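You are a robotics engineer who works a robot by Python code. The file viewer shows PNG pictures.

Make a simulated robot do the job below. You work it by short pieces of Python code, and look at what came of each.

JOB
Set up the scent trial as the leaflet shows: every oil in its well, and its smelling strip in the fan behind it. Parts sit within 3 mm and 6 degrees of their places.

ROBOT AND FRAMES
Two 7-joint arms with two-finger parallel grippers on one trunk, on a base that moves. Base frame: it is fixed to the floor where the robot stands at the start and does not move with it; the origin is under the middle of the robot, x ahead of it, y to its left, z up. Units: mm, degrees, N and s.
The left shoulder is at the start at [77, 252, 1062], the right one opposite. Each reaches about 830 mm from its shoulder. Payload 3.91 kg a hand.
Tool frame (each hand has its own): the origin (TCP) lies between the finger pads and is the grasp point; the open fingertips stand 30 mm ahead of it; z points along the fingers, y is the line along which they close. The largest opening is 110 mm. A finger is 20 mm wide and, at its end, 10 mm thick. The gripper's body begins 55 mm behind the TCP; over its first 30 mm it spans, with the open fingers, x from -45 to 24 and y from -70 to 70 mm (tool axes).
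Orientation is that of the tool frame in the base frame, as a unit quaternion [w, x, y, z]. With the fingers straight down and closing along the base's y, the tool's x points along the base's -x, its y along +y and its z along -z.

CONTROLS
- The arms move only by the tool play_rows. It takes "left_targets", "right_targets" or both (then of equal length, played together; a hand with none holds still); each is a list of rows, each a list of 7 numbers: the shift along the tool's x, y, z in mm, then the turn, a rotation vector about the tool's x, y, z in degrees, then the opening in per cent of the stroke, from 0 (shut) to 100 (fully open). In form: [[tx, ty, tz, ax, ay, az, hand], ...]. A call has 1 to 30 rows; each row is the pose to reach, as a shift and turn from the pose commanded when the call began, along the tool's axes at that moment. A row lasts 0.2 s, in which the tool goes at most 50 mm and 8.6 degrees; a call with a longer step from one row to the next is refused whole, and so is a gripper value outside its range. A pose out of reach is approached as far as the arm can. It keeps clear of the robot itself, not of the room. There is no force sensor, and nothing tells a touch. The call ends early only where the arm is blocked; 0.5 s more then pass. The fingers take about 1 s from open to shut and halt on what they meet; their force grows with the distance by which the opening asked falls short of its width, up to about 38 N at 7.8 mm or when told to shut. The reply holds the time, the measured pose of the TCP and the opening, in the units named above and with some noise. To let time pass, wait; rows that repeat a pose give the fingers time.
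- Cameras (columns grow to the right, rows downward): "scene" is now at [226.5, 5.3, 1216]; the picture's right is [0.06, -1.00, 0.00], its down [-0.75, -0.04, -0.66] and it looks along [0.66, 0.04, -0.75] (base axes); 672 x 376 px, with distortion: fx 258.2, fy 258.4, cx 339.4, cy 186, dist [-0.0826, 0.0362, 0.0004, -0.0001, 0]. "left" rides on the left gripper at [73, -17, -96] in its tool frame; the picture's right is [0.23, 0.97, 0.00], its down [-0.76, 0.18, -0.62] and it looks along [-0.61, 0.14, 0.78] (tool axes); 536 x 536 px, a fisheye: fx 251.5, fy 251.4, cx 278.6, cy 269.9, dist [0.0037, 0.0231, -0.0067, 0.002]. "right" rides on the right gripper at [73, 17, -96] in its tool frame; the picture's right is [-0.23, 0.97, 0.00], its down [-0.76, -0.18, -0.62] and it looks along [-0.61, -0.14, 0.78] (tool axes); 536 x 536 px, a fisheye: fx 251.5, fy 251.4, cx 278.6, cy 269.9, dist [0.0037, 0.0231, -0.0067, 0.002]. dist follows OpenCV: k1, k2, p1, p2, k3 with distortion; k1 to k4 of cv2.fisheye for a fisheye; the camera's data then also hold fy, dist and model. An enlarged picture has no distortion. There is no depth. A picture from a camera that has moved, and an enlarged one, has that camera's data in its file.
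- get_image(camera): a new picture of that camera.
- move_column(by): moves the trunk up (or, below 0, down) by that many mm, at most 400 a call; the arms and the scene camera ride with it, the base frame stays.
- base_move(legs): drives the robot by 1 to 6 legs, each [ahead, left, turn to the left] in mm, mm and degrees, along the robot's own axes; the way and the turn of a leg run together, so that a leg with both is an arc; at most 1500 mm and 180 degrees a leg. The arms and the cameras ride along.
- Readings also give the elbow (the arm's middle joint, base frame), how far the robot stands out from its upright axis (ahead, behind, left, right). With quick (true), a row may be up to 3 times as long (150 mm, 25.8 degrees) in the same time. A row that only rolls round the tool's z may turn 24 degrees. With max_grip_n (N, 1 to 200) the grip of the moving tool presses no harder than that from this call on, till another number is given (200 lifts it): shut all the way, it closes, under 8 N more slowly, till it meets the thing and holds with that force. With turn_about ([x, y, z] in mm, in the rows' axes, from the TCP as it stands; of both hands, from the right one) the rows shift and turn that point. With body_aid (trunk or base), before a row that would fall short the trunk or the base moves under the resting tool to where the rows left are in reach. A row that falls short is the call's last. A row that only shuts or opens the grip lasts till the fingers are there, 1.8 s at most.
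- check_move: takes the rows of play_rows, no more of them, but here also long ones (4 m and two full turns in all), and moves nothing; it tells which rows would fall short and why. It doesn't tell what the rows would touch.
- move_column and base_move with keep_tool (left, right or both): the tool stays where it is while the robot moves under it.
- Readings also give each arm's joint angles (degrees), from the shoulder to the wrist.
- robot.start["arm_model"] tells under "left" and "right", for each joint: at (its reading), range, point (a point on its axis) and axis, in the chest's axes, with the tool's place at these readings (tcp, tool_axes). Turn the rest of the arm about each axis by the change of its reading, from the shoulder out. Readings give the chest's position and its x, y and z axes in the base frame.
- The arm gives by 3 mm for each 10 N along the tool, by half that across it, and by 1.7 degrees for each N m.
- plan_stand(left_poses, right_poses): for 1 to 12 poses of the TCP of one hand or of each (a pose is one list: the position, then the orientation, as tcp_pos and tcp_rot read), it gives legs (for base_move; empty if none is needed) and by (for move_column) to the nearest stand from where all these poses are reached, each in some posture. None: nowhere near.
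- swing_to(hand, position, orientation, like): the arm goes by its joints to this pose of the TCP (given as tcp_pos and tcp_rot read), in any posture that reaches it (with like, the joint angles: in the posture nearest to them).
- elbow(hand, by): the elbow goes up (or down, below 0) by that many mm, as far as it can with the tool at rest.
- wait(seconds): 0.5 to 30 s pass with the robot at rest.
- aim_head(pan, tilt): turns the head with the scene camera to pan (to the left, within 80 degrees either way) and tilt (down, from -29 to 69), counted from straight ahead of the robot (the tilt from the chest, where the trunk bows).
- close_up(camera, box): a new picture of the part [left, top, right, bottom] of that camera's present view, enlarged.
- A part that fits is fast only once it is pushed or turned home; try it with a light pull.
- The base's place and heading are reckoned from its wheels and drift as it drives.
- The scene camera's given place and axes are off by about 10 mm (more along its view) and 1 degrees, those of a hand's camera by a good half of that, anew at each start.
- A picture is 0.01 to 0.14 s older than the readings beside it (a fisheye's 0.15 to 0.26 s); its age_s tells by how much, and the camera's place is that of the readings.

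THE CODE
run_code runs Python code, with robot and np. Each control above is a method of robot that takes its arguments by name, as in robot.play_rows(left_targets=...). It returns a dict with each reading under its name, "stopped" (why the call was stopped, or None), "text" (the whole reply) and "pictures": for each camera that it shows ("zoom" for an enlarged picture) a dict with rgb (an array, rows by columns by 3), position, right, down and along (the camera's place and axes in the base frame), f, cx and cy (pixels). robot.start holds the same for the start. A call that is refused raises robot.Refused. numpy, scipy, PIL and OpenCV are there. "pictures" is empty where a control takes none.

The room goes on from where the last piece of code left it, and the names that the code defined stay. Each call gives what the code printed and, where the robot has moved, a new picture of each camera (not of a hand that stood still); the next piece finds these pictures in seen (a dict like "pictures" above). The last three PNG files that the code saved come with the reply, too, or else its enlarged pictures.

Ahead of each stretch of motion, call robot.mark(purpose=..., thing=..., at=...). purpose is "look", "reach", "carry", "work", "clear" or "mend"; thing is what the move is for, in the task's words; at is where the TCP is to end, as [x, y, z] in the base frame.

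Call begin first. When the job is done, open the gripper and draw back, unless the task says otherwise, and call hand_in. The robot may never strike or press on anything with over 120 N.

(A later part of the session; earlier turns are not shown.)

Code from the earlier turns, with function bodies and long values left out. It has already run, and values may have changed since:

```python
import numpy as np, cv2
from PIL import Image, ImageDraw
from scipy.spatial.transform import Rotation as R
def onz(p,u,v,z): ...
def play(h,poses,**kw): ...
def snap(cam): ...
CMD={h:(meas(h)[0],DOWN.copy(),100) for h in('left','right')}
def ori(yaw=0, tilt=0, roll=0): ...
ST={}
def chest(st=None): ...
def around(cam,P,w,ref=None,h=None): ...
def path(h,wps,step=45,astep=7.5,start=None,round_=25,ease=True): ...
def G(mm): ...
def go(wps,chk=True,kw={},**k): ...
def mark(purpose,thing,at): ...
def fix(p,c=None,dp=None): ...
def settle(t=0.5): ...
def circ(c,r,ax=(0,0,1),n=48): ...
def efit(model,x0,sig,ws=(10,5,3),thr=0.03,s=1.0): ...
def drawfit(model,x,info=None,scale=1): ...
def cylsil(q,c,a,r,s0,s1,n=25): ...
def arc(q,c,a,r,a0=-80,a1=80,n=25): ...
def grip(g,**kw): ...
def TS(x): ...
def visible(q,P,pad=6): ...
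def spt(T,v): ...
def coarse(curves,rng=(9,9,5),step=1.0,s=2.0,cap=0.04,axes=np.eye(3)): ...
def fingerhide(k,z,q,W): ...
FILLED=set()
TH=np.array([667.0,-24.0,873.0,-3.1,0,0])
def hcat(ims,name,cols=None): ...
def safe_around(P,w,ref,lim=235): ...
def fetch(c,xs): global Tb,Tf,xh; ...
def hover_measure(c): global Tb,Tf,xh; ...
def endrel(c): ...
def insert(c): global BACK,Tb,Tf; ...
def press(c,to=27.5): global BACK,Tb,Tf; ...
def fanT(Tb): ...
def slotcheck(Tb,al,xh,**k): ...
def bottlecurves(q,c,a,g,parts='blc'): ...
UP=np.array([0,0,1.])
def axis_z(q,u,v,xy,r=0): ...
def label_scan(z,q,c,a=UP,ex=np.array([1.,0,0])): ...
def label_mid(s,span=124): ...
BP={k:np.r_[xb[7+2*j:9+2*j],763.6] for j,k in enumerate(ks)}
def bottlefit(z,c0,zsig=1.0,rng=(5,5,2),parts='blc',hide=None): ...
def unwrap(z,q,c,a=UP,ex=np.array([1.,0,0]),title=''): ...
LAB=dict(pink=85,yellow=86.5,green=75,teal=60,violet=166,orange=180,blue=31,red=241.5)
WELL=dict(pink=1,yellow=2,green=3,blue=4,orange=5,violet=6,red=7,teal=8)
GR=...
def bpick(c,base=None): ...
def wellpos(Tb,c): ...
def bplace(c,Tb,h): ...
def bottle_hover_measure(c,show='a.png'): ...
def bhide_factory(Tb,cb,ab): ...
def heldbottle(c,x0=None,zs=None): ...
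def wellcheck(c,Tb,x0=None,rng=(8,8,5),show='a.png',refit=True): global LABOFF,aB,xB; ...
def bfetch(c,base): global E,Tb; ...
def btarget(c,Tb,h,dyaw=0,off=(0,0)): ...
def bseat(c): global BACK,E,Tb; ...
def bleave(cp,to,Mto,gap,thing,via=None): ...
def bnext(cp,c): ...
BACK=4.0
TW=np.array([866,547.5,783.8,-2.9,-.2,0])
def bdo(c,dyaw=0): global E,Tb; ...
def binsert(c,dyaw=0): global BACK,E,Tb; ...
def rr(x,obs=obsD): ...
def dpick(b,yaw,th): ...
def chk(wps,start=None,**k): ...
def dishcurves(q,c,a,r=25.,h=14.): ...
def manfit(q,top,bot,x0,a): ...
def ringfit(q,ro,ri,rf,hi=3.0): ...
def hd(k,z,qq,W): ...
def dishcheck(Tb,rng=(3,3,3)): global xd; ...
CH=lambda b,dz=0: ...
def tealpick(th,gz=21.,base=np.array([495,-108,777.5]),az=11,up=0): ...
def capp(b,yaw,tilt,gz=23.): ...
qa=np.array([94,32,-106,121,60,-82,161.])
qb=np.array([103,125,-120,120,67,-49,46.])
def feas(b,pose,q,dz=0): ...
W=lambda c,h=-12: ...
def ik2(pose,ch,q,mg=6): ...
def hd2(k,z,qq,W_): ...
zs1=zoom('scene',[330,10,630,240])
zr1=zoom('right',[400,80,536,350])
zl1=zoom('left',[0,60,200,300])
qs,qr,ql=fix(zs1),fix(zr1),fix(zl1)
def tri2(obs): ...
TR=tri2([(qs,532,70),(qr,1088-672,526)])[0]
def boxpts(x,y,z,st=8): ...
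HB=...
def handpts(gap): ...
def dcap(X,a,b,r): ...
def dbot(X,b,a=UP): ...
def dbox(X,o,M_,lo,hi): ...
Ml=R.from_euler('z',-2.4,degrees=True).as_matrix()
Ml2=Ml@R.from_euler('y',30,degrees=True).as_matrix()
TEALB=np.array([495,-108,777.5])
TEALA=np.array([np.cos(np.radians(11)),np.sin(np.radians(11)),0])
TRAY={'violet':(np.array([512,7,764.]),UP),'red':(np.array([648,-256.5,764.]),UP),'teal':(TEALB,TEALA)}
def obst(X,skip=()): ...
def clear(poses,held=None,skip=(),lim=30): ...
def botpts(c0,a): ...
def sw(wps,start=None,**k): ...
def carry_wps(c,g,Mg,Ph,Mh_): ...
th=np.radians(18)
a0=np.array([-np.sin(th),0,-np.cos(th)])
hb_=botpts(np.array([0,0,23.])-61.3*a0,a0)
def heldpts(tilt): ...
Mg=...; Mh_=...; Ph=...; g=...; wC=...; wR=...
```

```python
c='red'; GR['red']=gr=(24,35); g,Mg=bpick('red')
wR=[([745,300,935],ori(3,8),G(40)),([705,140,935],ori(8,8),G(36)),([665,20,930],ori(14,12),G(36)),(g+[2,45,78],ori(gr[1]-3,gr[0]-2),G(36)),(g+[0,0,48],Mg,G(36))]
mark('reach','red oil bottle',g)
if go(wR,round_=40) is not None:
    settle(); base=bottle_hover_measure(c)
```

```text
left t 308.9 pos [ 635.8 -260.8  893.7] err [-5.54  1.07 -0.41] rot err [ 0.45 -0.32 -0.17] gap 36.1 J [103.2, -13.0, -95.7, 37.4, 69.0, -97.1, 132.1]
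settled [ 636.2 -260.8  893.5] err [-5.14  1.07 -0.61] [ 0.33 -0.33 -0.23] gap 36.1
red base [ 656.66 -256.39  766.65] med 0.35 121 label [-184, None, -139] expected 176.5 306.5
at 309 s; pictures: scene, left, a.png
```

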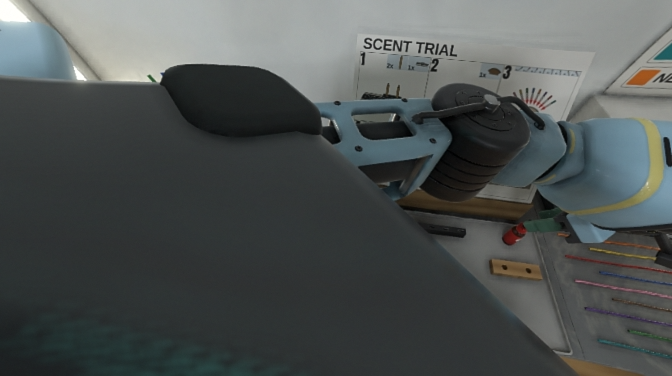

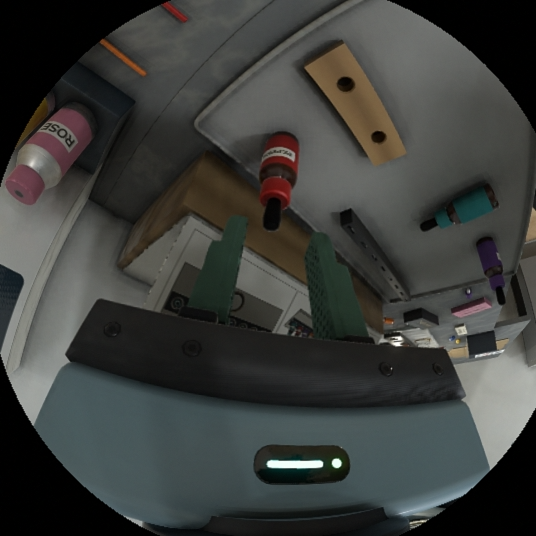

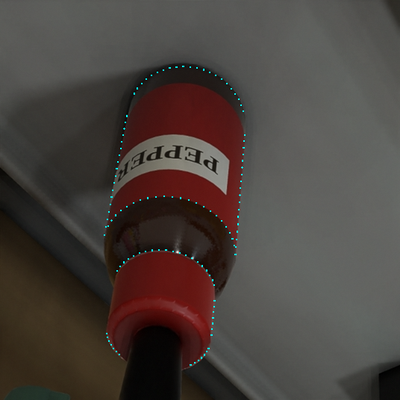

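```python
zt5=safe_around(TEALB+TEALA*45,110,snap('left'))
LAB['red']=240.5
bfetch(c,np.array([654.9,-256.4,765.6]))
```

```text
left t 310.6 pos [ 642.5 -262.7  846.5] err [-4.74 -0.93 -1.41] rot err [ 0.27 -0.23 -0.11] gap 32.3 J [98.1, -17.7, -96.7, 25.2, 66.1, -91.0, 127.0]
left t 311.1 pos [ 642.5 -262.6  846.8] err [-4.74 -0.83 -1.11] rot err [ 0.51 -0.3   0.07] gap 19.5 J [98.1, -17.7, -96.7, 25.1, 66.1, -91.0, 127.0]
left t 315.7 pos [784.4 445.4 877.9] err [-2.89 -1.88  1.53] rot err [ 0.26 -0.35  0.07] gap 19.5 J [109.3, 133.9, -113.0, 122.7, 72.3, -43.6, 11.3]
settled [784.4 445.2 878. ] err [-2.89 -2.08  1.63] [ 0.29 -0.25  0.06] gap 19.5
held [23.22 -0.34 78.27  0.11  0.14] med 0.19 82
holder [866.68 548.59 783.23  -2.92   0.08  -0.15] 0.28 329 
foot - well [-1.7  -0.13 11.82] lean [ 0.09 -0.12]
label [115, None, 163] (wanted 115..245)
at 316 s; pictures: scene, left, a.png
```

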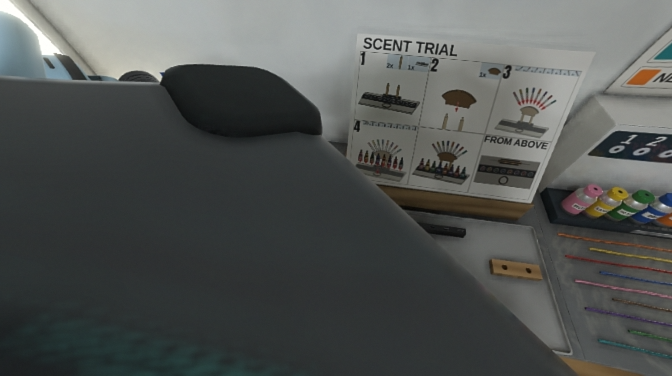

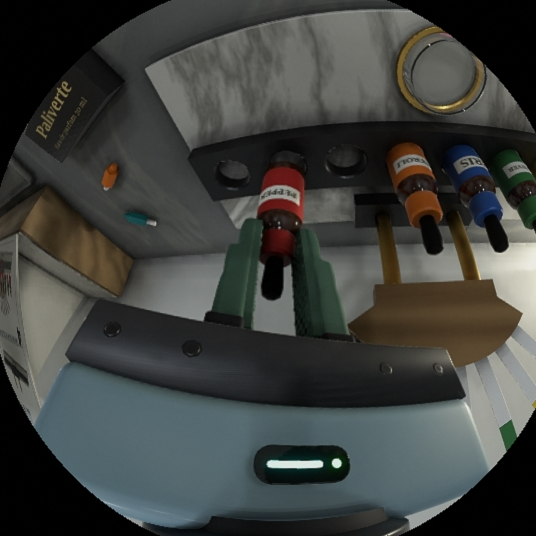

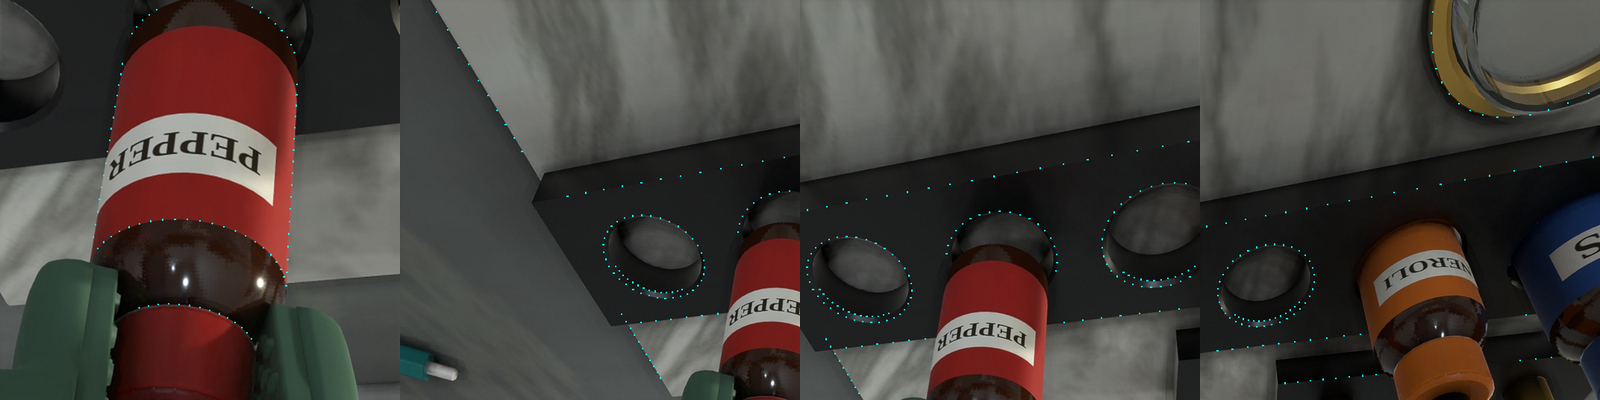

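```python
print(bdo(c,0.5), BACK)
```

```text
left t 317.4 pos [783.2 447.1 862.4] err [-5.22  0.13  1.87] rot err [ 0.3  -0.22  0.03] gap 19.5 J [110.0, 132.9, -116.2, 121.4, 70.2, -41.2, 12.6]
settled [783.2 447.1 862.5] err [-5.22  0.13  1.97] [ 0.3  -0.22  0.03] gap 19.5
holder [866.97 547.54 783.42  -2.83   0.16  -0.06] 0.28 284 
foot - well [-0.86  0.7  -4.12] lean [-0.09  0.09]
left t 318.8 pos [784.9 446.5 854. ] err [-3.52 -0.47  4.36] rot err [ 0.13 -0.43 -0.01] gap 19.5 J [110.4, 132.3, -118.0, 120.5, 69.0, -39.8, 13.1]
settled [784.9 446.6 854. ] err [-3.52 -0.37  4.36] [ 0.13 -0.43 -0.01] gap 19.5
held [23.28 -0.33 78.07  0.08  0.08] med 0.22 68
holder [867.06 547.5  780.77  -2.78   0.17   0.  ] 0.25 249 
foot - well [ -1.15   0.87 -12.09] lean [-0.16  0.14]
label [116, None, 163] (wanted 115..245)
True 2.6075096376520657
at 319 s; pictures: scene, left, b.png
```

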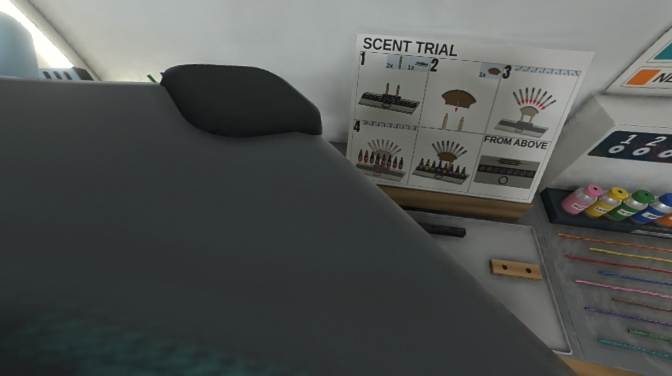

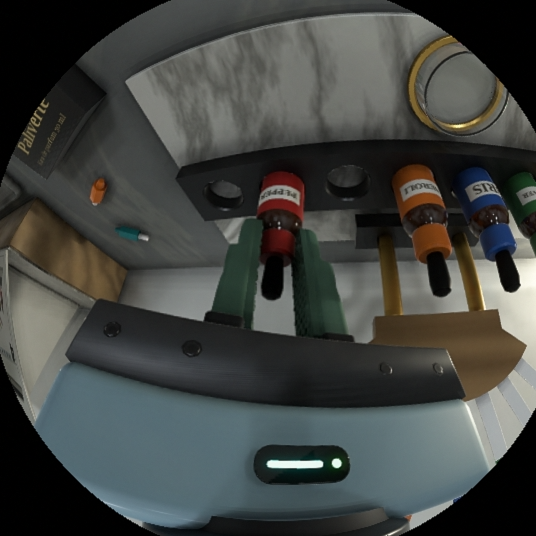

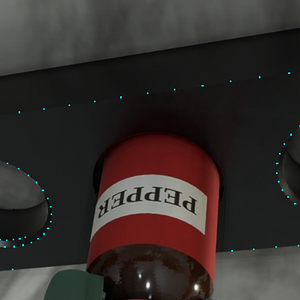

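```python
TRAY.pop('red',None); FILLED.add(7)
yw=lambda M:np.degrees(np.arctan2(-M[0,1],M[1,1]))
def leave_wps(to,Mto,gap,mid=()):
    P,M,_=CMD['left']; P=P+[0,0,BACK]; y0,y1=yw(M),yw(Mto); yy=lambda f:y0+(y1-y0)*f; tl=np.degrees(np.arccos(-M[2,2]))
    return (P,M,G(27)),[(P+[0,0,54],M,G(27)),([765,360,925],ori(yy(.25),min(tl,14)),G(30)),([750,280,925],ori(yy(.45),8),G(32)),([705,150,920],ori(yy(.7),8),G(gap-2))]+list(mid)+[(to,Mto,G(gap))]
def carry_wps(c,g,Mg,Ph,Mh_):
    y0,y1=yw(Mg),yw(Mh_); yy=lambda f:y0+(y1-y0)*f; zt=945
    w=[(g+[0,0,35],Mg,0),([600,20,915],ori(yy(.2),10),0),([665,70,935],ori(yy(.35),9),0),([715,165,zt],ori(yy(.5),8),0),([755,300,zt+5],ori(yy(.75),10),0)]
    return w+[(np.r_[Ph[0]-8,Ph[1]-30,zt+8],Mh_,0),(Ph+[0,0,50],Mh_,0),(Ph,Mh_,0)]
BP['violet']=np.array([512,7,764.]); GR['violet']=(12,-14); g,Mg=bpick('violet'); Ph,Mh_=bplace('violet',TW,11)
st,wV=leave_wps(g+[0,0,48],Mg,36,[([620,45,912],Mg,G(36)),(g+[22,5,60],Mg,G(36))]); wC=carry_wps('violet',g,Mg,Ph,Mh_)
print(chk(wV+[(g,Mg,G(32))],round_=30)); print(clear(sw(wV,start=st,round_=30)))
print(chk(wV+[(g,Mg,G(32))]+wC,round_=30)); print(clear(sw(wC+[(bplace('violet',TW,-15)[0],Mh_,G(27))],start=(g,Mg,0),round_=40),heldpts(12),skip=('violet','floor')))
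```

```text
every row is in reach
{'fan': (15.7, 0), 'strips': (17.3, 1), 'well7': (2.7, 0), 'violet': (18.5, 51)}
every row is in reach
{'stand': (21.8, 25), 'leaflet': (21.2, 24), 'well7': (2.0, 52), 'strips': (28.6, 57), 'well5': (4.0, 61), 'fan': (25.7, 60)}
at 319 s; pictures: scene
```

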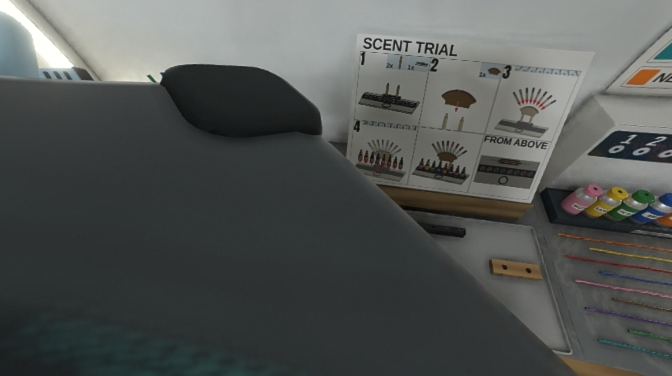

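```python
def carry_wps(c,g,Mg,Ph,Mh_):
    y0,y1=yw(Mg),yw(Mh_); yy=lambda f:y0+(y1-y0)*f; zt=950
    w=[(g+[0,0,35],Mg,0),([600,20,915],ori(yy(.2),10),0),([662,72,938],ori(yy(.35),8),0),([712,168,zt],ori(yy(.5),7),0),([752,300,zt+8],ori(yy(.75),9),0)]
    return w+[(np.r_[Ph[0]-34,Ph[1]-55,zt+12],Mh_,0),(np.r_[Ph[0]-12,Ph[1]-2,zt+5],Mh_,0),(Ph+[0,0,35],Mh_,0),(Ph,Mh_,0)]
wC=carry_wps('violet',g,Mg,Ph,Mh_)
t=chk(wV+[(g,Mg,G(32))]+wC,round_=30); print(t); print(clear(sw(wC,start=(g,Mg,0),round_=40),heldpts(12),skip=('violet','floor')))
def release(cp):
    P,M,_=CMD['left']; P=P+[0,0,BACK]; mark('clear',cp+' oil bottle',P+[0,0,54]); play('left',[(P,M,0),(P,M,G(27))] if BACK>1.5 else [(P,M,G(27))]); FILLED.add(WELL[cp])
if 'every row' in t:
    release('red'); c='violet'; mark('reach','violet oil bottle',g)
    if go(wV,round_=30) is not None: settle(); base=bottle_hover_measure(c)
```

```text
every row is in reach
{'leaflet': (27.9, 24), 'stand': (27.9, 25), 'well7': (15.7, 53), 'well5': (16.0, 58), 'strips': (28.6, 58)}
left t 320.0 pos [784.8 446.7 853.8] err [-3.62 -0.27  1.55] rot err [ 0.16 -0.3   0.02] gap 26.6 J [110.3, 132.3, -118.0, 120.7, 68.8, -39.9, 13.3]
left t 323.5 pos [506.3   9.9 896.7] err [-1.06  1.74  0.9 ] rot err [ 0.31 -0.3  -0.28] gap 35.6 J [100.2, 27.7, -99.3, 136.7, 64.0, -97.8, 141.5]
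settled [505.9  10.2 896.4] err [-1.46  2.04  0.6 ] [ 0.31 -0.3  -0.28] gap 35.6
violet base [515.26   3.83 764.17] med 0.43 121 label [None, 233, 174] expected 101 231
at 324 s; pictures: scene, left, a.png
```

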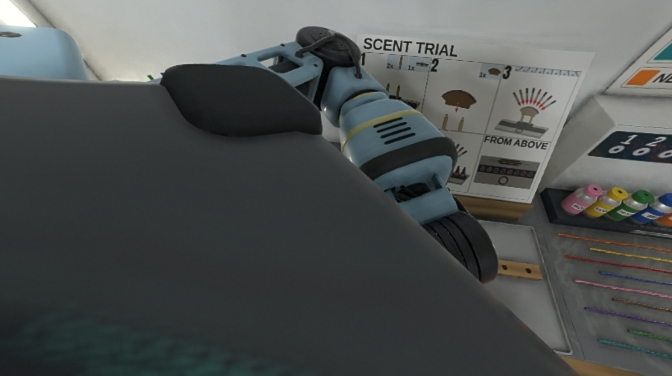

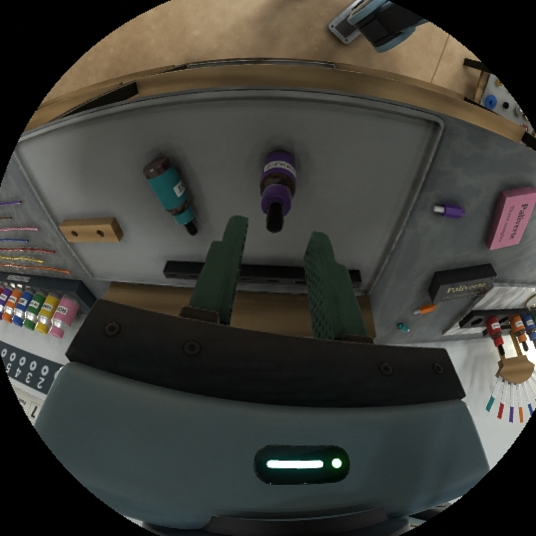

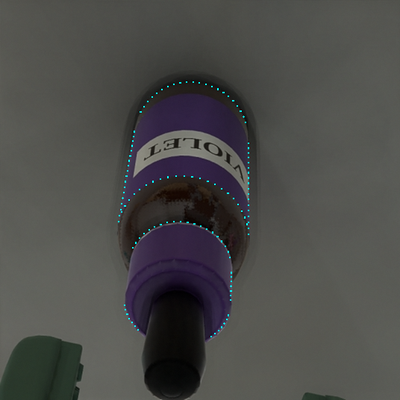

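```python
zt6=around('left',TEALB+TEALA*45,120); LAB['violet']=167.5
bfetch(c,np.array([514.6,4.4,764.2]))
```

```text
left t 325.2 pos [505.8   7.4 846.8] err [-4.16  1.84 -1.2 ] rot err [ 0.31 -0.3  -0.28] gap 32.9 J [95.6, 27.1, -105.0, 132.2, 55.7, -93.8, 140.1]
left t 325.7 pos [506.6   5.5 846.6] err [-3.36 -0.06 -1.4 ] rot err [ 0.18 -0.41 -0.31] gap 19.8 J [95.6, 27.2, -104.9, 132.3, 55.8, -93.8, 140.2]
left t 329.6 pos [790.3 487.3 879.1] err [-2.67  0.16  1.23] rot err [ 0.47 -0.19 -0.16] gap 19.7 J [113.5, 130.8, -110.9, 116.5, 73.1, -61.8, 31.3]
settled [790.2 487.3 879.4] err [-2.77  0.16  1.53] [ 0.47 -0.19 -0.16] gap 19.7
held [10.1   0.25 80.89 -0.46  0.18] med 0.21 82
holder [865.33 548.57 783.26  -2.66   0.12  -0.18] 0.15 182 
foot - well [ 0.5   1.27 13.05] lean [ 0.05 -0.64]
label [None, 243, 187] (wanted 115..245)
at 330 s; pictures: scene, left, a.png
```

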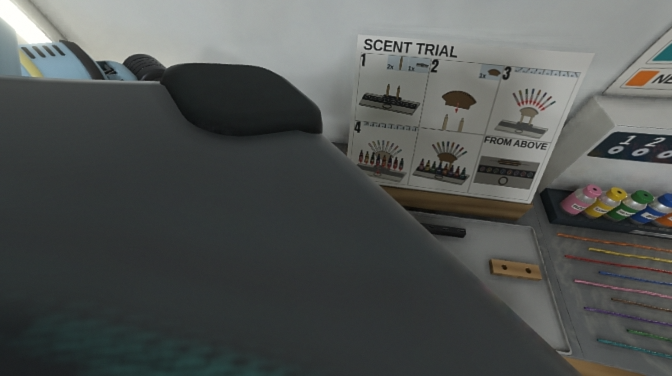

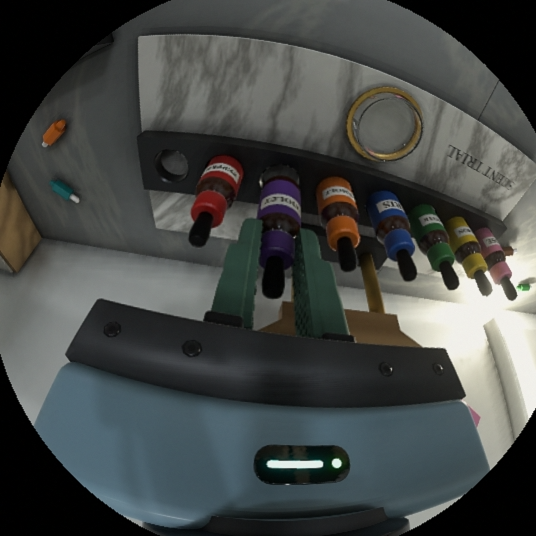

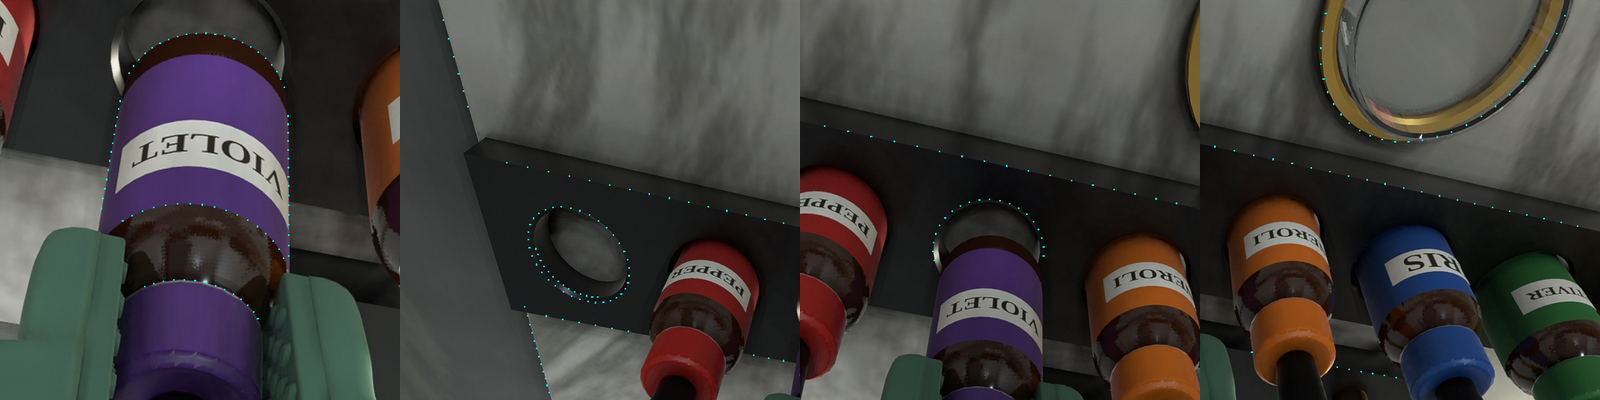

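```python
print(bdo(c,1.0), BACK)
```

```text
left t 331.0 pos [789.7 485.3 860.8] err [-2.59 -1.13 -0.01] rot err [ 0.54 -0.25 -0.07] gap 19.7 J [113.9, 130.0, -114.2, 115.5, 71.7, -59.1, 33.0]
settled [789.7 485.  861.1] err [-2.59 -1.43  0.29] [ 0.56 -0.25 -0.29] gap 19.7
holder [865.4  548.47 784.02  -2.57   0.1   -0.07] 0.21 155 
foot - well [-0.21 -0.01 -4.62] lean [0.01 0.11]
left t 332.3 pos [788.7 486.3 854.4] err [-3.59 -0.13  3.97] rot err [ 0.56 -0.25 -0.29] gap 19.7 J [114.1, 129.5, -115.7, 114.9, 71.1, -57.8, 33.3]
settled [788.7 486.3 854.4] err [-3.59 -0.13  3.97] [ 0.68 -0.25 -0.28] gap 19.7
held [10.02  0.2  80.47 -0.47 -0.14] med 0.18 66
holder [865.65 547.97 781.12  -2.58   0.27  -0.22] 0.25 153 
foot - well [ -0.43   0.46 -12.03] lean [-0.47 -0.05]
label [None, None, 188] (wanted 115..245)
True 2.6671024507210292
at 333 s; pictures: scene, left, b.png
```

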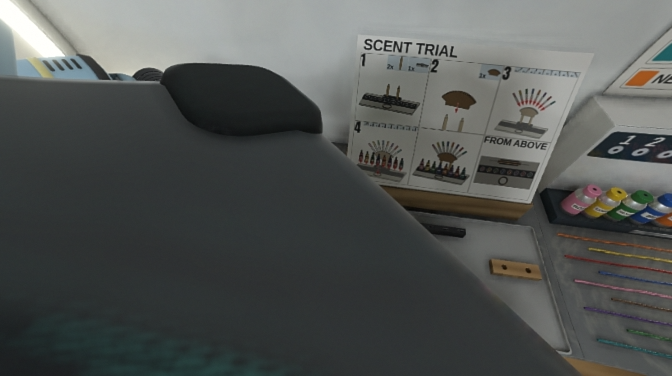

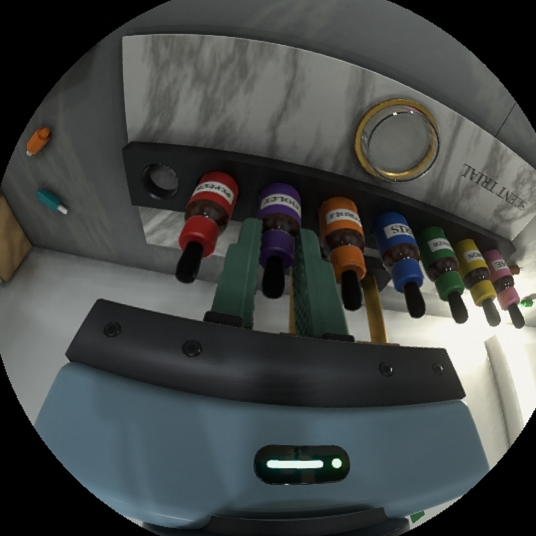

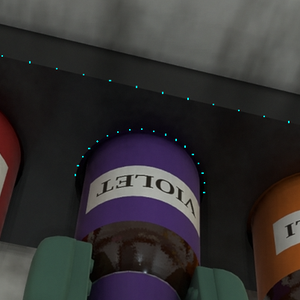

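```python
def lyfit(z,x0,rng=(8,8,0),zsig=0.7):
    q=fix(z); ax=lambda x:np.array([np.cos(np.radians(x[3])),np.sin(np.radians(x[3])),0])
    def cur(x):
        c0,a=x[:3],ax(x); o={}
        for k,s in enumerate(cylsil(q,c0,a,14,3,43,20)): o['b%d'%k]=s
        for k,s in enumerate(cylsil(q,c0,a,10.48,56,66,7)): o['c%d'%k]=s
        o['l1']=arc(q,c0+a*43.9,a,14,-65,65,22); o['c0']=arc(q,c0+a*54.85,a,10.48,-65,65,18); return o
    def build(x):
        sel={k:visible(q,P)&~fingerhide(k,z,q,P) for k,P in cur(x).items()}; sel={k:v for k,v in sel.items() if v.sum()>=4}
        return lambda x:[(z,q,cur(x)[k][v],0) for k,v in sel.items()]
    x0=np.array(x0,float); x0[:3]+=coarse(build(x0)(x0),rng,0.5,s=1.5,cap=0.08); m=build(x0); x,i=efit(m,x0,[4,4,zsig,4],ws=(6,4,2.5)); return x,ax(x),i,m
ims=[]
for z in (zt6,zt5):
    x,a,i,m=lyfit(z,np.r_[TEALB[:2],778,11]); s=label_scan(z,fix(z),x[:3],a,UP); print(x,i['med'],i['n'],s); ims+=drawfit(m,x)
hcat(ims,'a.png')
```

```text
[ 501.64 -109.    776.61   11.6 ] 0.34979642826820045 87 (None, np.float64(-50.25454118019475), np.float64(-35.25454118019475))
[ 504.88 -109.88  778.55   10.22] 0.8371329440710634 87 (np.float64(112.73511086418279), None, np.float64(53.73511086418279))
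at 333 s; pictures: a.png
```

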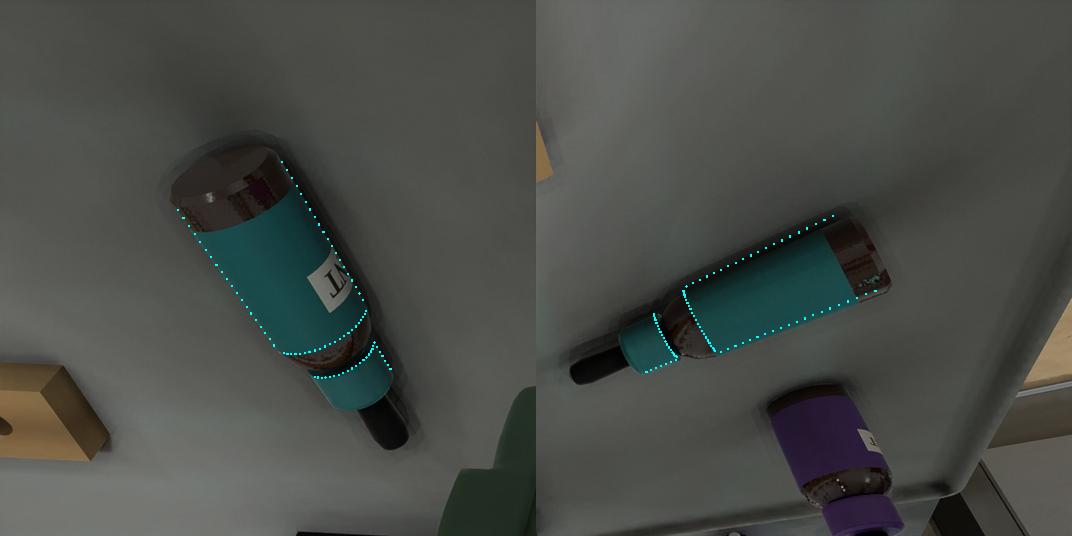

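```python
ims=[]
for nm in ('zt1','zt3','zt4','zv2'):
    z=globals()[nm]
    try:
        x,a,i,m=lyfit(z,np.r_[499,-109,777.5,11]); s=label_scan(z,fix(z),x[:3],a,UP); print(nm,z['cam'],x,i['med'],i['n'],s); ims+=[drawfit(m,x)[0].resize((450,450))]
    except Exception as ex: print(nm,ex); ims+=[Image.fromarray(z['rgb']).resize((450,450))]
hcat(ims,'a.png')
```

```text
zt1 left [ 502.55 -103.69  778.39   12.5 ] 0.264092535611477 87 (None, np.float64(-50.960831384020594), np.float64(-37.960831384020594))
zt3 left [ 501.89 -104.8   778.77   11.85] 0.19331971319149893 87 (None, np.float64(-50.31601612881759), np.float64(-49.31601612881759))
zt4 left [ 498.22 -103.14  775.87   12.03] 0.4037386607076166 87 (None, np.float64(-50.007492888144135), np.float64(-50.007492888144135))
zv2 left [ 494.49 -105.9   777.4    11.56] 0.39494895434753086 72 (None, np.float64(-49.959655816122805), np.float64(-45.959655816122805))
at 333 s; pictures: a.png
```

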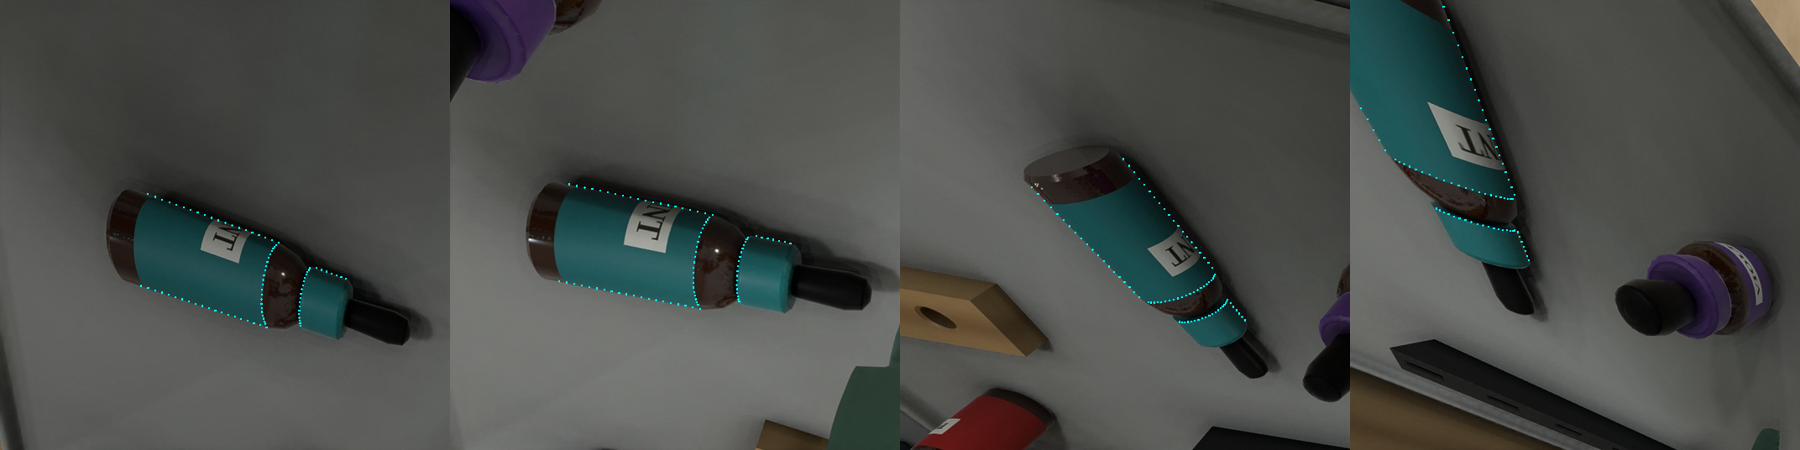

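```python
TRAY.pop('violet',None); FILLED.add(6)
TEALB=np.array([501.,-107.5,777.8]); TAZ=11.8; TEALA=np.array([np.cos(np.radians(TAZ)),np.sin(np.radians(TAZ)),0]); TRAY['teal']=(TEALB,TEALA)
GZ,GS=26.5,63.
def tpick(b,az,th=45): a=np.array([np.cos(np.radians(az)),np.sin(np.radians(az)),0]); M=ori(az,-th); return b+a*GS-M@[0,0,GZ],M
def tplace(Tb,h,yaw,tilt=45): M=ori(yaw,tilt); return wellpos(Tb,'teal')+[0,0,h+GS]-M@[0,0,GZ],M
a45=np.array([-.7071,0,-.7071]); c45=np.array([0,0,GZ])-GS*a45; ht=botpts(c45,a45)
g,Mg=tpick(TEALB,TAZ); print(g)
st,wT=leave_wps(g+[6,1,36],Mg,36,[([650,40,905],ori(10,-8),G(36)),([600,-60,865],ori(TAZ,-35),G(36))])
wT[0]=(wT[0][0]+[0,0,4],wT[0][1],wT[0][2]); wT.insert(1,([770,440,925],ori(0,12),G(28)))
print(chk(wT+[(g,Mg,G(32))],round_=30)); print(clear(sw(wT,start=st,round_=30))); print(clear([(g,Mg,G(32))],lim=60))
def tcarry(g,Mg,Tb,ps):
    Ph,Mh=tplace(Tb,11,ps); yy=lambda f:TAZ+(ps-TAZ)*f
    return [(g+[0,0,35],Mg,0),([600,-30,870],ori(yy(.05),-28),0),([655,70,905],ori(yy(.15),-6),0),([712,190,920],ori(yy(.35),10),0),([755,305,915],ori(yy(.7),30),0),(Ph+[-3,-12,25],Mh,0),(Ph,Mh,0)]
for ps in (45,55,65,75):
    wC=tcarry(g,Mg,TW,ps); Ps,Ms_=tplace(TW,-15,ps); d=111-ps
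    rot=[(*tplace(TW,-12,y),G(27)) for y in np.linspace(ps,ps-d,6)]
    print(ps,chk(wT+[(g,Mg,G(32))]+wC+[(Ps,Ms_,0)]+rot,round_=20)); print('   ',clear(sw(wC+[(Ps,Ms_,0)],start=(g,Mg,0),round_=40),ht,skip=('teal','floor'))); print('    turn',clear(rot,skip=('teal','floor')))
```

```text
[581.01 -90.78 796.54]
every row is in reach
{'fan': (25.9, 0), 'strips': (29.0, 2), 'well5': (4.9, 0), 'well6': (2.0, 0), 'well7': (3.4, 0), 'leaflet': (-5.5, 63), 'teal': (23.8, 63), 'stand': (27.1, 63)}
{'leaflet': (-14.8, 0), 'stand': (6.8, 0), 'rail': (20.6, 0), 'floor': (4.3, 0), 'teal': (5.5, 0)}
45 every row is in reach
    {'leaflet': (-14.1, 0), 'stand': (10.6, 0), 'rail': (25.3, 0), 'well7': (14.9, 57)}
    turn {'well7': (2.0, 5)}
55 every row is in reach
    {'leaflet': (-14.1, 0), 'stand': (10.6, 0), 'rail': (25.4, 0), 'well7': (16.0, 57)}
    turn {'well7': (7.3, 5)}
65 every row is in reach
    {'leaflet': (-14.1, 0), 'stand': (10.6, 0), 'rail': (25.3, 0), 'well7': (16.2, 61)}
    turn {'well7': (9.6, 5)}
75 every row is in reach
    {'leaflet': (-14.1, 0), 'stand': (10.6, 0), 'rail': (25.4, 0), 'well7': (16.5, 63)}
    turn {'well7': (12.7, 5)}
at 333 s; pictures: scene
```

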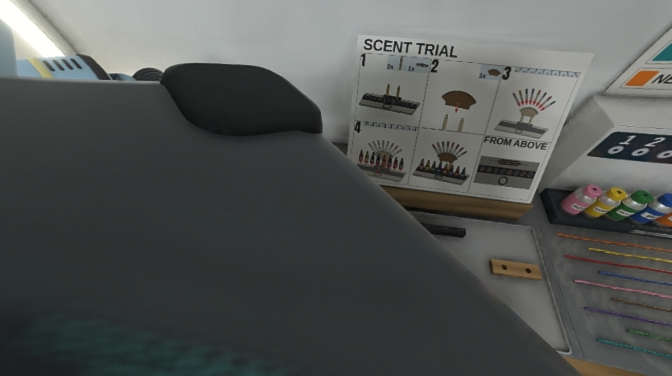

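```python
GZ,GS=25.,64.3
def tpick(b,az): a=np.array([np.cos(np.radians(az)),np.sin(np.radians(az)),0]); M=ori(az,-TH); return b+a*GS-M@[0,0,GZ],M
def tplace(Tb,h,yaw): M=ori(yaw,90-TH); return wellpos(Tb,'teal')+[0,0,h+GS]-M@[0,0,GZ],M
def tcarry(g,Mg,Tb,ps):
    Ph,Mh=tplace(Tb,11,ps); yy=lambda f:TAZ+(ps-TAZ)*f
    return [(g+[0,0,35],Mg,0),([600,-30,870],ori(yy(.05),-20),0),([655,70,905],ori(yy(.15),-2),0),([715,190,915],ori(yy(.35),14),0),([765,310,905],ori(yy(.7),38),0),(Ph+[-3,-12,25],Mh,0),(Ph,Mh,0)]
for TH in (30,34):
    aT=np.array([-np.cos(np.radians(TH)),0,-np.sin(np.radians(TH))]); cT=np.array([0,0,GZ])-GS*aT; ht=botpts(cT,aT)
    g,Mg=tpick(TEALB,TAZ)
    st,wT=leave_wps(g+[4,1,36],Mg,36,[([645,40,905],ori(10,-6),G(36)),([592,-60,865],ori(TAZ,-TH+6),G(36))])
    wT[0]=(wT[0][0]+[0,0,4],wT[0][1],wT[0][2]); wT.insert(1,([770,440,925],ori(0,12),G(28)))
    print('TH',TH,chk(wT+[(g,Mg,G(32))],round_=30)); print(clear(sw(wT,start=st,round_=30))); print(clear([(g,Mg,G(32))],lim=60))
    for ps in (55,65,75):
        wC=tcarry(g,Mg,TW,ps); Ps,Ms_=tplace(TW,-15,ps); d=111-ps
        rot=[(*tplace(TW,-12,y),G(27)) for y in np.linspace(ps,ps-d,6)]
        print(ps,chk(wT+[(g,Mg,G(32))]+wC+[(Ps,Ms_,0)]+rot,round_=20)); print('   ',clear(sw(wC+[(Ps,Ms_,0)],start=(g,Mg,0),round_=40),ht,skip=('teal','floor'))); print('    turn',clear(rot,skip=('teal',)),np.round(ik2((Ps,Ms_),chest(),qb)[1]),np.round(ik2(rot[-1],chest(),qb)[1]))
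```

```text
TH 30 every row is in reach
{'fan': (25.9, 0), 'strips': (29.0, 2), 'well5': (4.9, 0), 'well6': (2.0, 0), 'well7': (3.4, 0), 'leaflet': (28.4, 32), 'teal': (24.3, 58)}
{'leaflet': (40.0, 0), 'stand': (39.0, 0), 'rail': (41.6, 0), 'floor': (4.5, 0), 'teal': (5.5, 0)}
55 every row is in reach
    {'well7': (16.0, 59), 'box': (7.0, 60)}
    turn {'box': (10.0, 4), 'well7': (9.7, 4)} [  96.   83. -124.  125.   32. -109.  161.] [  97.  112. -141.  133.  -33.  -67.  132.]
65 every row is in reach
    {'well7': (16.2, 62), 'box': (13.4, 62)}
    turn {'box': (10.0, 5), 'well7': (10.2, 5)} [ 105.   79. -130.  120.   44. -109.  166.] [ 100.  100. -141.  135.  -11.  -90.  139.]
75 every row is in reach
    {'leaflet': (10.6, 64), 'well7': (16.5, 64), 'box': (27.5, 64)}
    turn {'leaflet': (10.6, 0), 'box': (10.0, 5), 'well7': (14.0, 5)} [ 101.   79. -123.  114.   53. -109.  166.] [  93.   88. -127.  132.   14. -104.  152.]
TH 34 every row is in reach
{'fan': (25.9, 0), 'strips': (29.0, 2), 'well5': (4.9, 0), 'well6': (2.0, 0), 'well7': (3.4, 0), 'leaflet': (28.4, 32), 'teal': (23.8, 59)}
{'leaflet': (28.6, 0), 'stand': (31.0, 0), 'rail': (36.0, 0), 'floor': (4.1, 0), 'teal': (5.6, 0)}
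55 every row is in reach
    {'well7': (16.0, 58), 'box': (16.3, 59)}
    turn {'box': (19.3, 0), 'well7': (9.2, 5)} [  96.   86. -121.  126.   33. -106.  158.] [ 104.  119. -141.  134.  -26.  -59.  122.]
65 every row is in reach
    {'well7': (16.2, 61), 'box': (19.3, 61)}
    turn {'box': (19.3, 1), 'well7': (10.0, 5)} [  96.   83. -119.  121.   43. -108.  163.] [ 105.  104. -141.  136.   -8.  -85.  133.]
75 every row is in reach
    {'leaflet': (18.7, 63), 'well7': (16.5, 63)}
    turn {'leaflet': (19.3, 0), 'well7': (13.3, 5), 'box': (19.3, 3)} [  94.   81. -113.  116.   52. -109.  166.] [  98.   92. -129.  133.   15. -100.  148.]
at 333 s; pictures: scene
```

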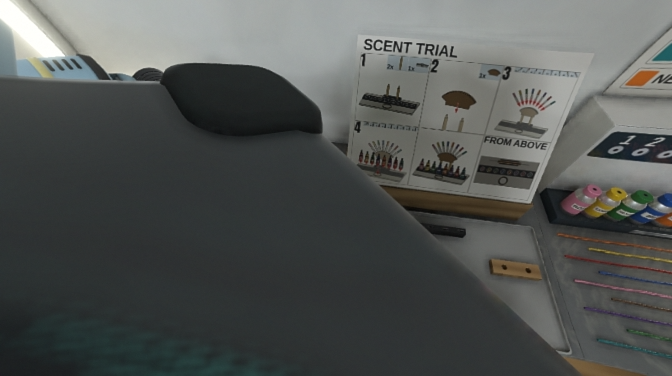

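```python
TH=32
aT=np.array([-np.cos(np.radians(TH)),0,-np.sin(np.radians(TH))]); cT=np.array([0,0,GZ])-GS*aT; ht=botpts(cT,aT)
g,Mg=tpick(TEALB,TAZ)
st,wT=leave_wps(g+[4,1,36],Mg,36,[([645,40,905],ori(10,-6),G(36)),([592,-60,865],ori(TAZ,-TH+6),G(36))])
wT[0]=(wT[0][0]+[0,0,4],wT[0][1],wT[0][2]); wT.insert(1,([770,440,925],ori(0,12),G(28)))
def tstand(S,y1,h): M=ori(y1,90-TH); return S+[0,0,h+GS]-M@[0,0,GZ],M
def upright_wps(g,Mg,S,y1,h=8):
    w=[(g+[0,0,14],Mg,0)]; c0=g+Mg@[0,0,GZ]
    for f in (.25,.5,.75,1.):
        M=ori(TAZ+(y1-TAZ)*f,-TH+90*f); e=np.radians(90*f); cp=c0+(S-c0)*f; cp[2]=S[2]+GS*np.sin(e)+14*np.cos(e)+(14 if f<1 else h); w.append((cp-M@[0,0,GZ],M,0))
    return w
for S in (np.array([575,-85,764.]),):
  for y1,y2 in ((12,-55),(0,-66),(-15,-80)):
    wU=upright_wps(g,Mg,S,y1); LAB['teal']=y1+66; GR['teal']=(24,y2); g2,M2=bpick('teal',S); Ph,Mh_=bplace('teal',TW,11)
    print(y1,y2,'place yaw',round(yw(Mh_)),chk(wT+[(g,Mg,G(32))]+wU,round_=10)); print('   ',clear(sw(wU,start=(g,Mg,0),round_=10),ht,skip=('teal',)))
    wC=carry_wps('teal',g2,M2,Ph,Mh_); wC=wC[:4]+[([755,300,935],ori(yw(Mh_)-20,14),0),(Ph+[-3,-10,35],Mh_,0),(Ph,Mh_,0),(bplace('teal',TW,-15)[0],Mh_,G(27))]
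    print('   ',chk(wT+[(g,Mg,G(32))]+wU+[(g2,M2,40)],round_=10)[:200],'|',chk(wT+[(g,Mg,G(32))]+wU+[(g2,M2,40)]+wC,round_=10)[:200]); print('   ',clear(sw(wC,start=(g2,M2,0),round_=40),heldpts(24),skip=('teal','floor')))
    print('   ',[np.round(ik2(pp,chest(),qq)[1]).tolist() for pp,qq in(((g,Mg),qa),(wU[-1],qa),((g2,M2),qa),((Ph,Mh_),qb))])
```

```text
12 -55 place yaw 44 every row is in reach
    {'floor': (4.6, 0)}
    every row is in reach | every row is in reach
    {'well7': (10.7, 61)}
    [[84.0, 34.0, -87.0, 92.0, 97.0, -65.0, 107.0], [109.0, -9.0, -128.0, 95.0, 70.0, -109.0, 166.0], [103.0, 30.0, -111.0, 123.0, 44.0, -74.0, 95.0], [115.0, 113.0, -118.0, 130.0, 49.0, -81.0, 116.0]]
0 -66 place yaw 45 every row is in reach
    {'floor': (4.5, 0)}
    every row is in reach | every row is in reach
    {'well7': (11.1, 66), 'strips': (29.5, 65)}
    [[84.0, 34.0, -87.0, 92.0, 97.0, -65.0, 107.0], [110.0, -7.0, -130.0, 104.0, 60.0, -109.0, 165.0], [108.0, 31.0, -116.0, 124.0, 44.0, -65.0, 87.0], [115.0, 112.0, -118.0, 130.0, 50.0, -81.0, 117.0]]
-15 -80 place yaw 46 every row is in reach
    {'floor': (4.6, 0)}
    every row is in reach | every row is in reach
    {'well7': (11.4, 73), 'strips': (28.7, 72)}
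    [[84.0, 34.0, -87.0, 92.0, 97.0, -65.0, 107.0], [109.0, -3.0, -131.0, 113.0, 45.0, -109.0, 159.0], [111.0, 34.0, -119.0, 124.0, 46.0, -56.0, 72.0], [115.0, 112.0, -118.0, 130.0, 50.0, -81.0, 118.0]]
at 333 s; pictures: scene
```

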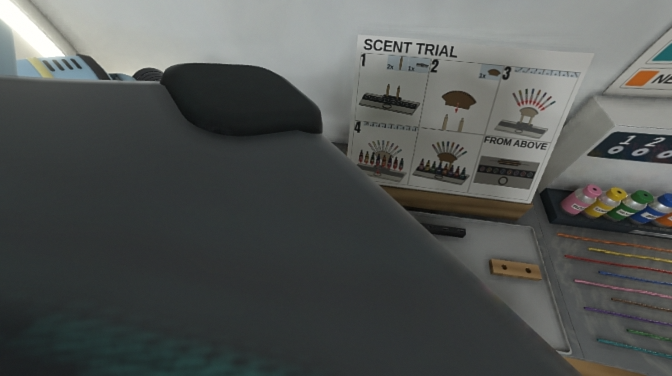

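```python
S=np.array([580,-90,764.])
for y1 in (-15,-25,-35,-45):
    wU=upright_wps(g,Mg,S,y1); q_=np.array([84,34,-87,92,97,-65,107.])
    for w_ in wU: e_,q_=ik2(w_,chest(),q_,mg=2)
    print(y1,round(e_,1),np.round(q_),chk(wT+[(g,Mg,G(32))]+wU,round_=10)[:100])
release('violet'); c='teal'; mark('mend','teal oil bottle (fallen)',g)
if go(wT,round_=30) is not None:
    settle(); zt7=around('left',TEALB+TEALA*42,135); x,a,i,m=lyfit(zt7,np.r_[TEALB,TAZ],zsig=2,rng=(8,8,3)); print(x,i['med'],i['n'],label_scan(zt7,fix(zt7),x[:3],a,UP)); drawfit(m,x)[0].save('a.png')
```

```text
-15 0.0 [ 104.    2. -126.  112.   39. -113.  152.] every row is in reach
-25 0.0 [ 104.    6. -127.  118.   29. -111.  146.] every row is in reach
-35 0.0 [ 104.   10. -129.  123.   18. -106.  139.] every row is in reach
-45 0.0 [ 100.   19. -128.  127.    5. -101.  127.] every row is in reach
left t 333.5 pos [789.  486.8 854.9] err [-3.29  0.37  1.8 ] rot err [-0.02 -0.23 -0.24] gap 26.6 J [114.0, 129.9, -115.5, 114.8, 71.7, -57.5, 32.5]
left t 337.5 pos [574.8 -89.5 834. ] err [-6.11  1.14 -1.  ] rot err [ 0.28 -0.49 -0.17] gap 34.9 J [94.8, 35.7, -96.7, 96.7, 103.7, -61.2, 109.7]
settled [575.1 -89.4 834. ] err [-5.81  1.24 -1.  ] [ 0.04 -0.63 -0.21] gap 34.9
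[ 503.59 -108.18  779.78   10.38] 0.3503301935388956 87 (None, np.float64(-51.4960985433734), np.float64(4.503901456626601))
at 338 s; pictures: scene, left, a.png
```

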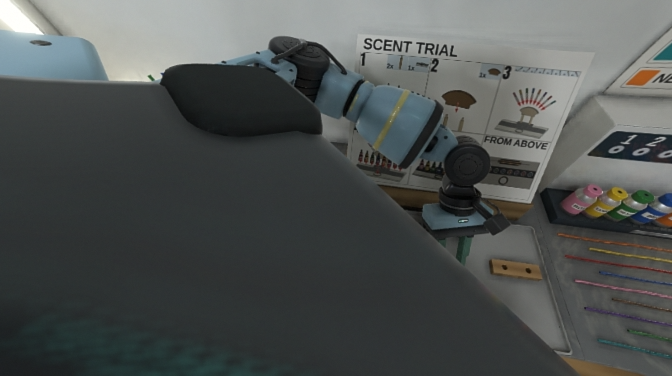

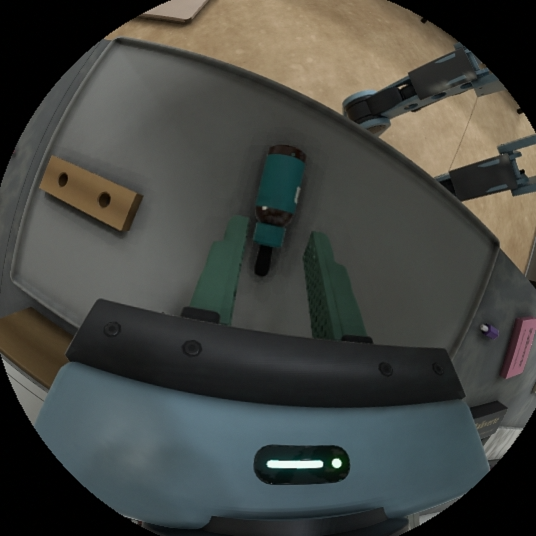

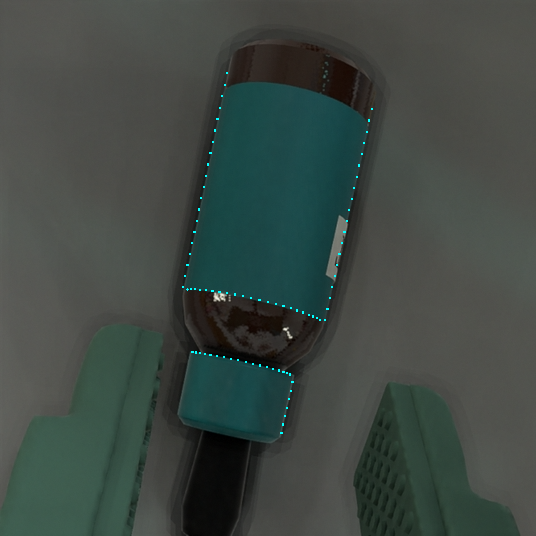

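```python
TEALB=np.array([503.4,-108.2,779.4]); TAZ=10.7; TEALA=np.array([np.cos(np.radians(TAZ)),np.sin(np.radians(TAZ)),0])
g,Mg=tpick(TEALB,TAZ); mark('mend','teal oil bottle (fallen)',g)
go([(g,Mg,G(33))],step=22); settle()
zt8=around('left',TEALB+TEALA*42,150); x,a,i,m=lyfit(zt8,np.r_[TEALB,TAZ],zsig=2,rng=(6,4,3)); print(x,i['med'],i['n']); drawfit(m,x)[0].save('a.png')
print('wanted pose - present, in bottle axes (along, side, up):',[round(float((tpick(x[:3],x[3])[0]-g)@v),1) for v in (a,np.cross(UP,a),UP)])
```

```text
left t 339.1 pos [576.7 -94.1 798.9] err [-2.9 -0.3 -1.7] rot err [ 0.18 -0.17 -0.13] gap 32.6 J [91.0, 33.6, -96.9, 91.6, 102.9, -60.1, 105.1]
settled [576.8 -93.8 798.8] err [-2.8  0.  -1.8] [ 0.18 -0.17 -0.13] gap 32.6
[ 502.27 -108.56  780.23   10.2 ] 0.3075331391548884 87
wanted pose - present, in bottle axes (along, side, up): [-1.2, -0.8, 0.8]
at 340 s; pictures: scene, left, a.png
```

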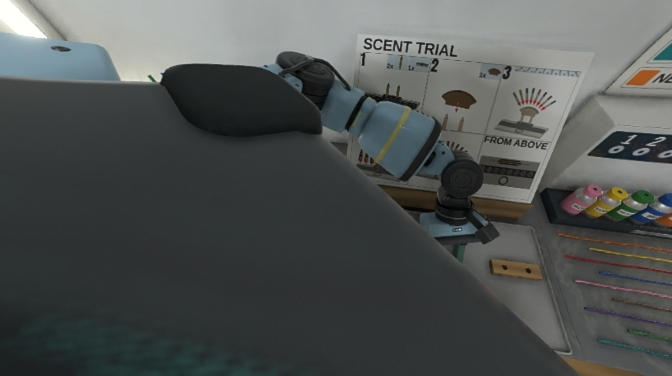

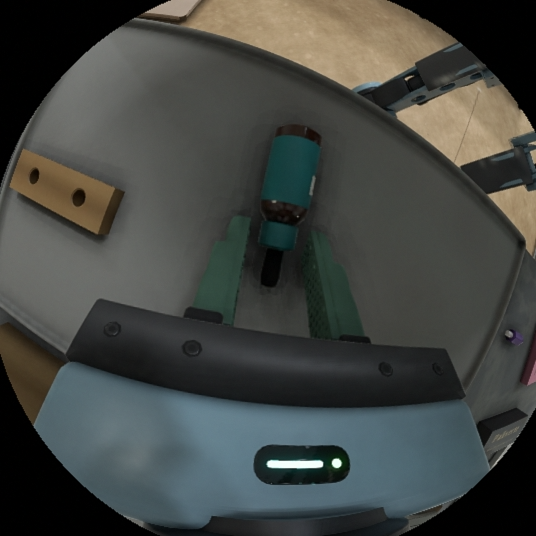

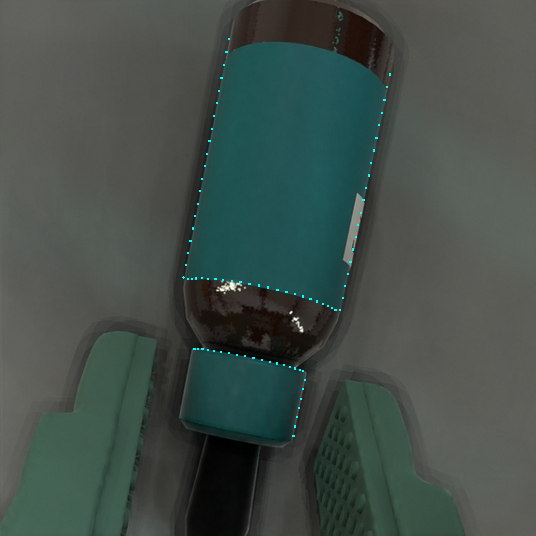

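```python
grip(0); print(ST['left_finger_gap'])
if 18<ST['left_finger_gap']<21.5:
    S=np.array([580,-90,764.]); Y1=-35; GS=65.3; wU=upright_wps(g,Mg,S,Y1,h=7); mark('mend','teal oil bottle (stand it up)',wU[-1][0])
    if go(wU,round_=12) is not None:
        settle(); GR['teal']=(90-TH,Y1); P,M,_=CMD['left']
        xB,aB,i,mb,zb=heldbottle('teal',x0=np.r_[np.array([0,0,24.5])-GS*aT,0,0]); cb,ab=P+M@xB[:3],M@aB
        print('held',xB,i['med'],i['n'],'foot',cb,'lean',np.degrees(ab[:2]),label_scan(zb,fix(zb),cb,ab)); drawfit(mb,xB)[0].save('a.png')
```

```text
left t 340.1 pos [576.9 -93.8 798.8] err [-2.7  0.  -1.8] rot err [ 0.18 -0.17 -0.13] gap 19.2 J [91.0, 33.6, -96.9, 91.7, 102.9, -60.1, 105.2]
19.2
left t 343.6 pos [558.6 -77.3 848.8] err [-4.03  0.54 -0.75] rot err [ 0.16 -0.23  0.27] gap 19.2 J [109.2, 4.7, -134.5, 122.8, 24.5, -104.4, 146.6]
settled [558.6 -77.3 848.8] err [-4.03  0.54 -0.75] [ 0.16 -0.23  0.27] gap 19.2
held [56.32 -0.   59.3  -0.34  1.13] 0.2340325182593571 68 foot [579.37 -89.56 770.36] lean [ 0.82 -0.8 ] (None, np.float64(92.69138558000577), np.float64(151.69138558000577))
at 344 s; pictures: scene, left, a.png
```

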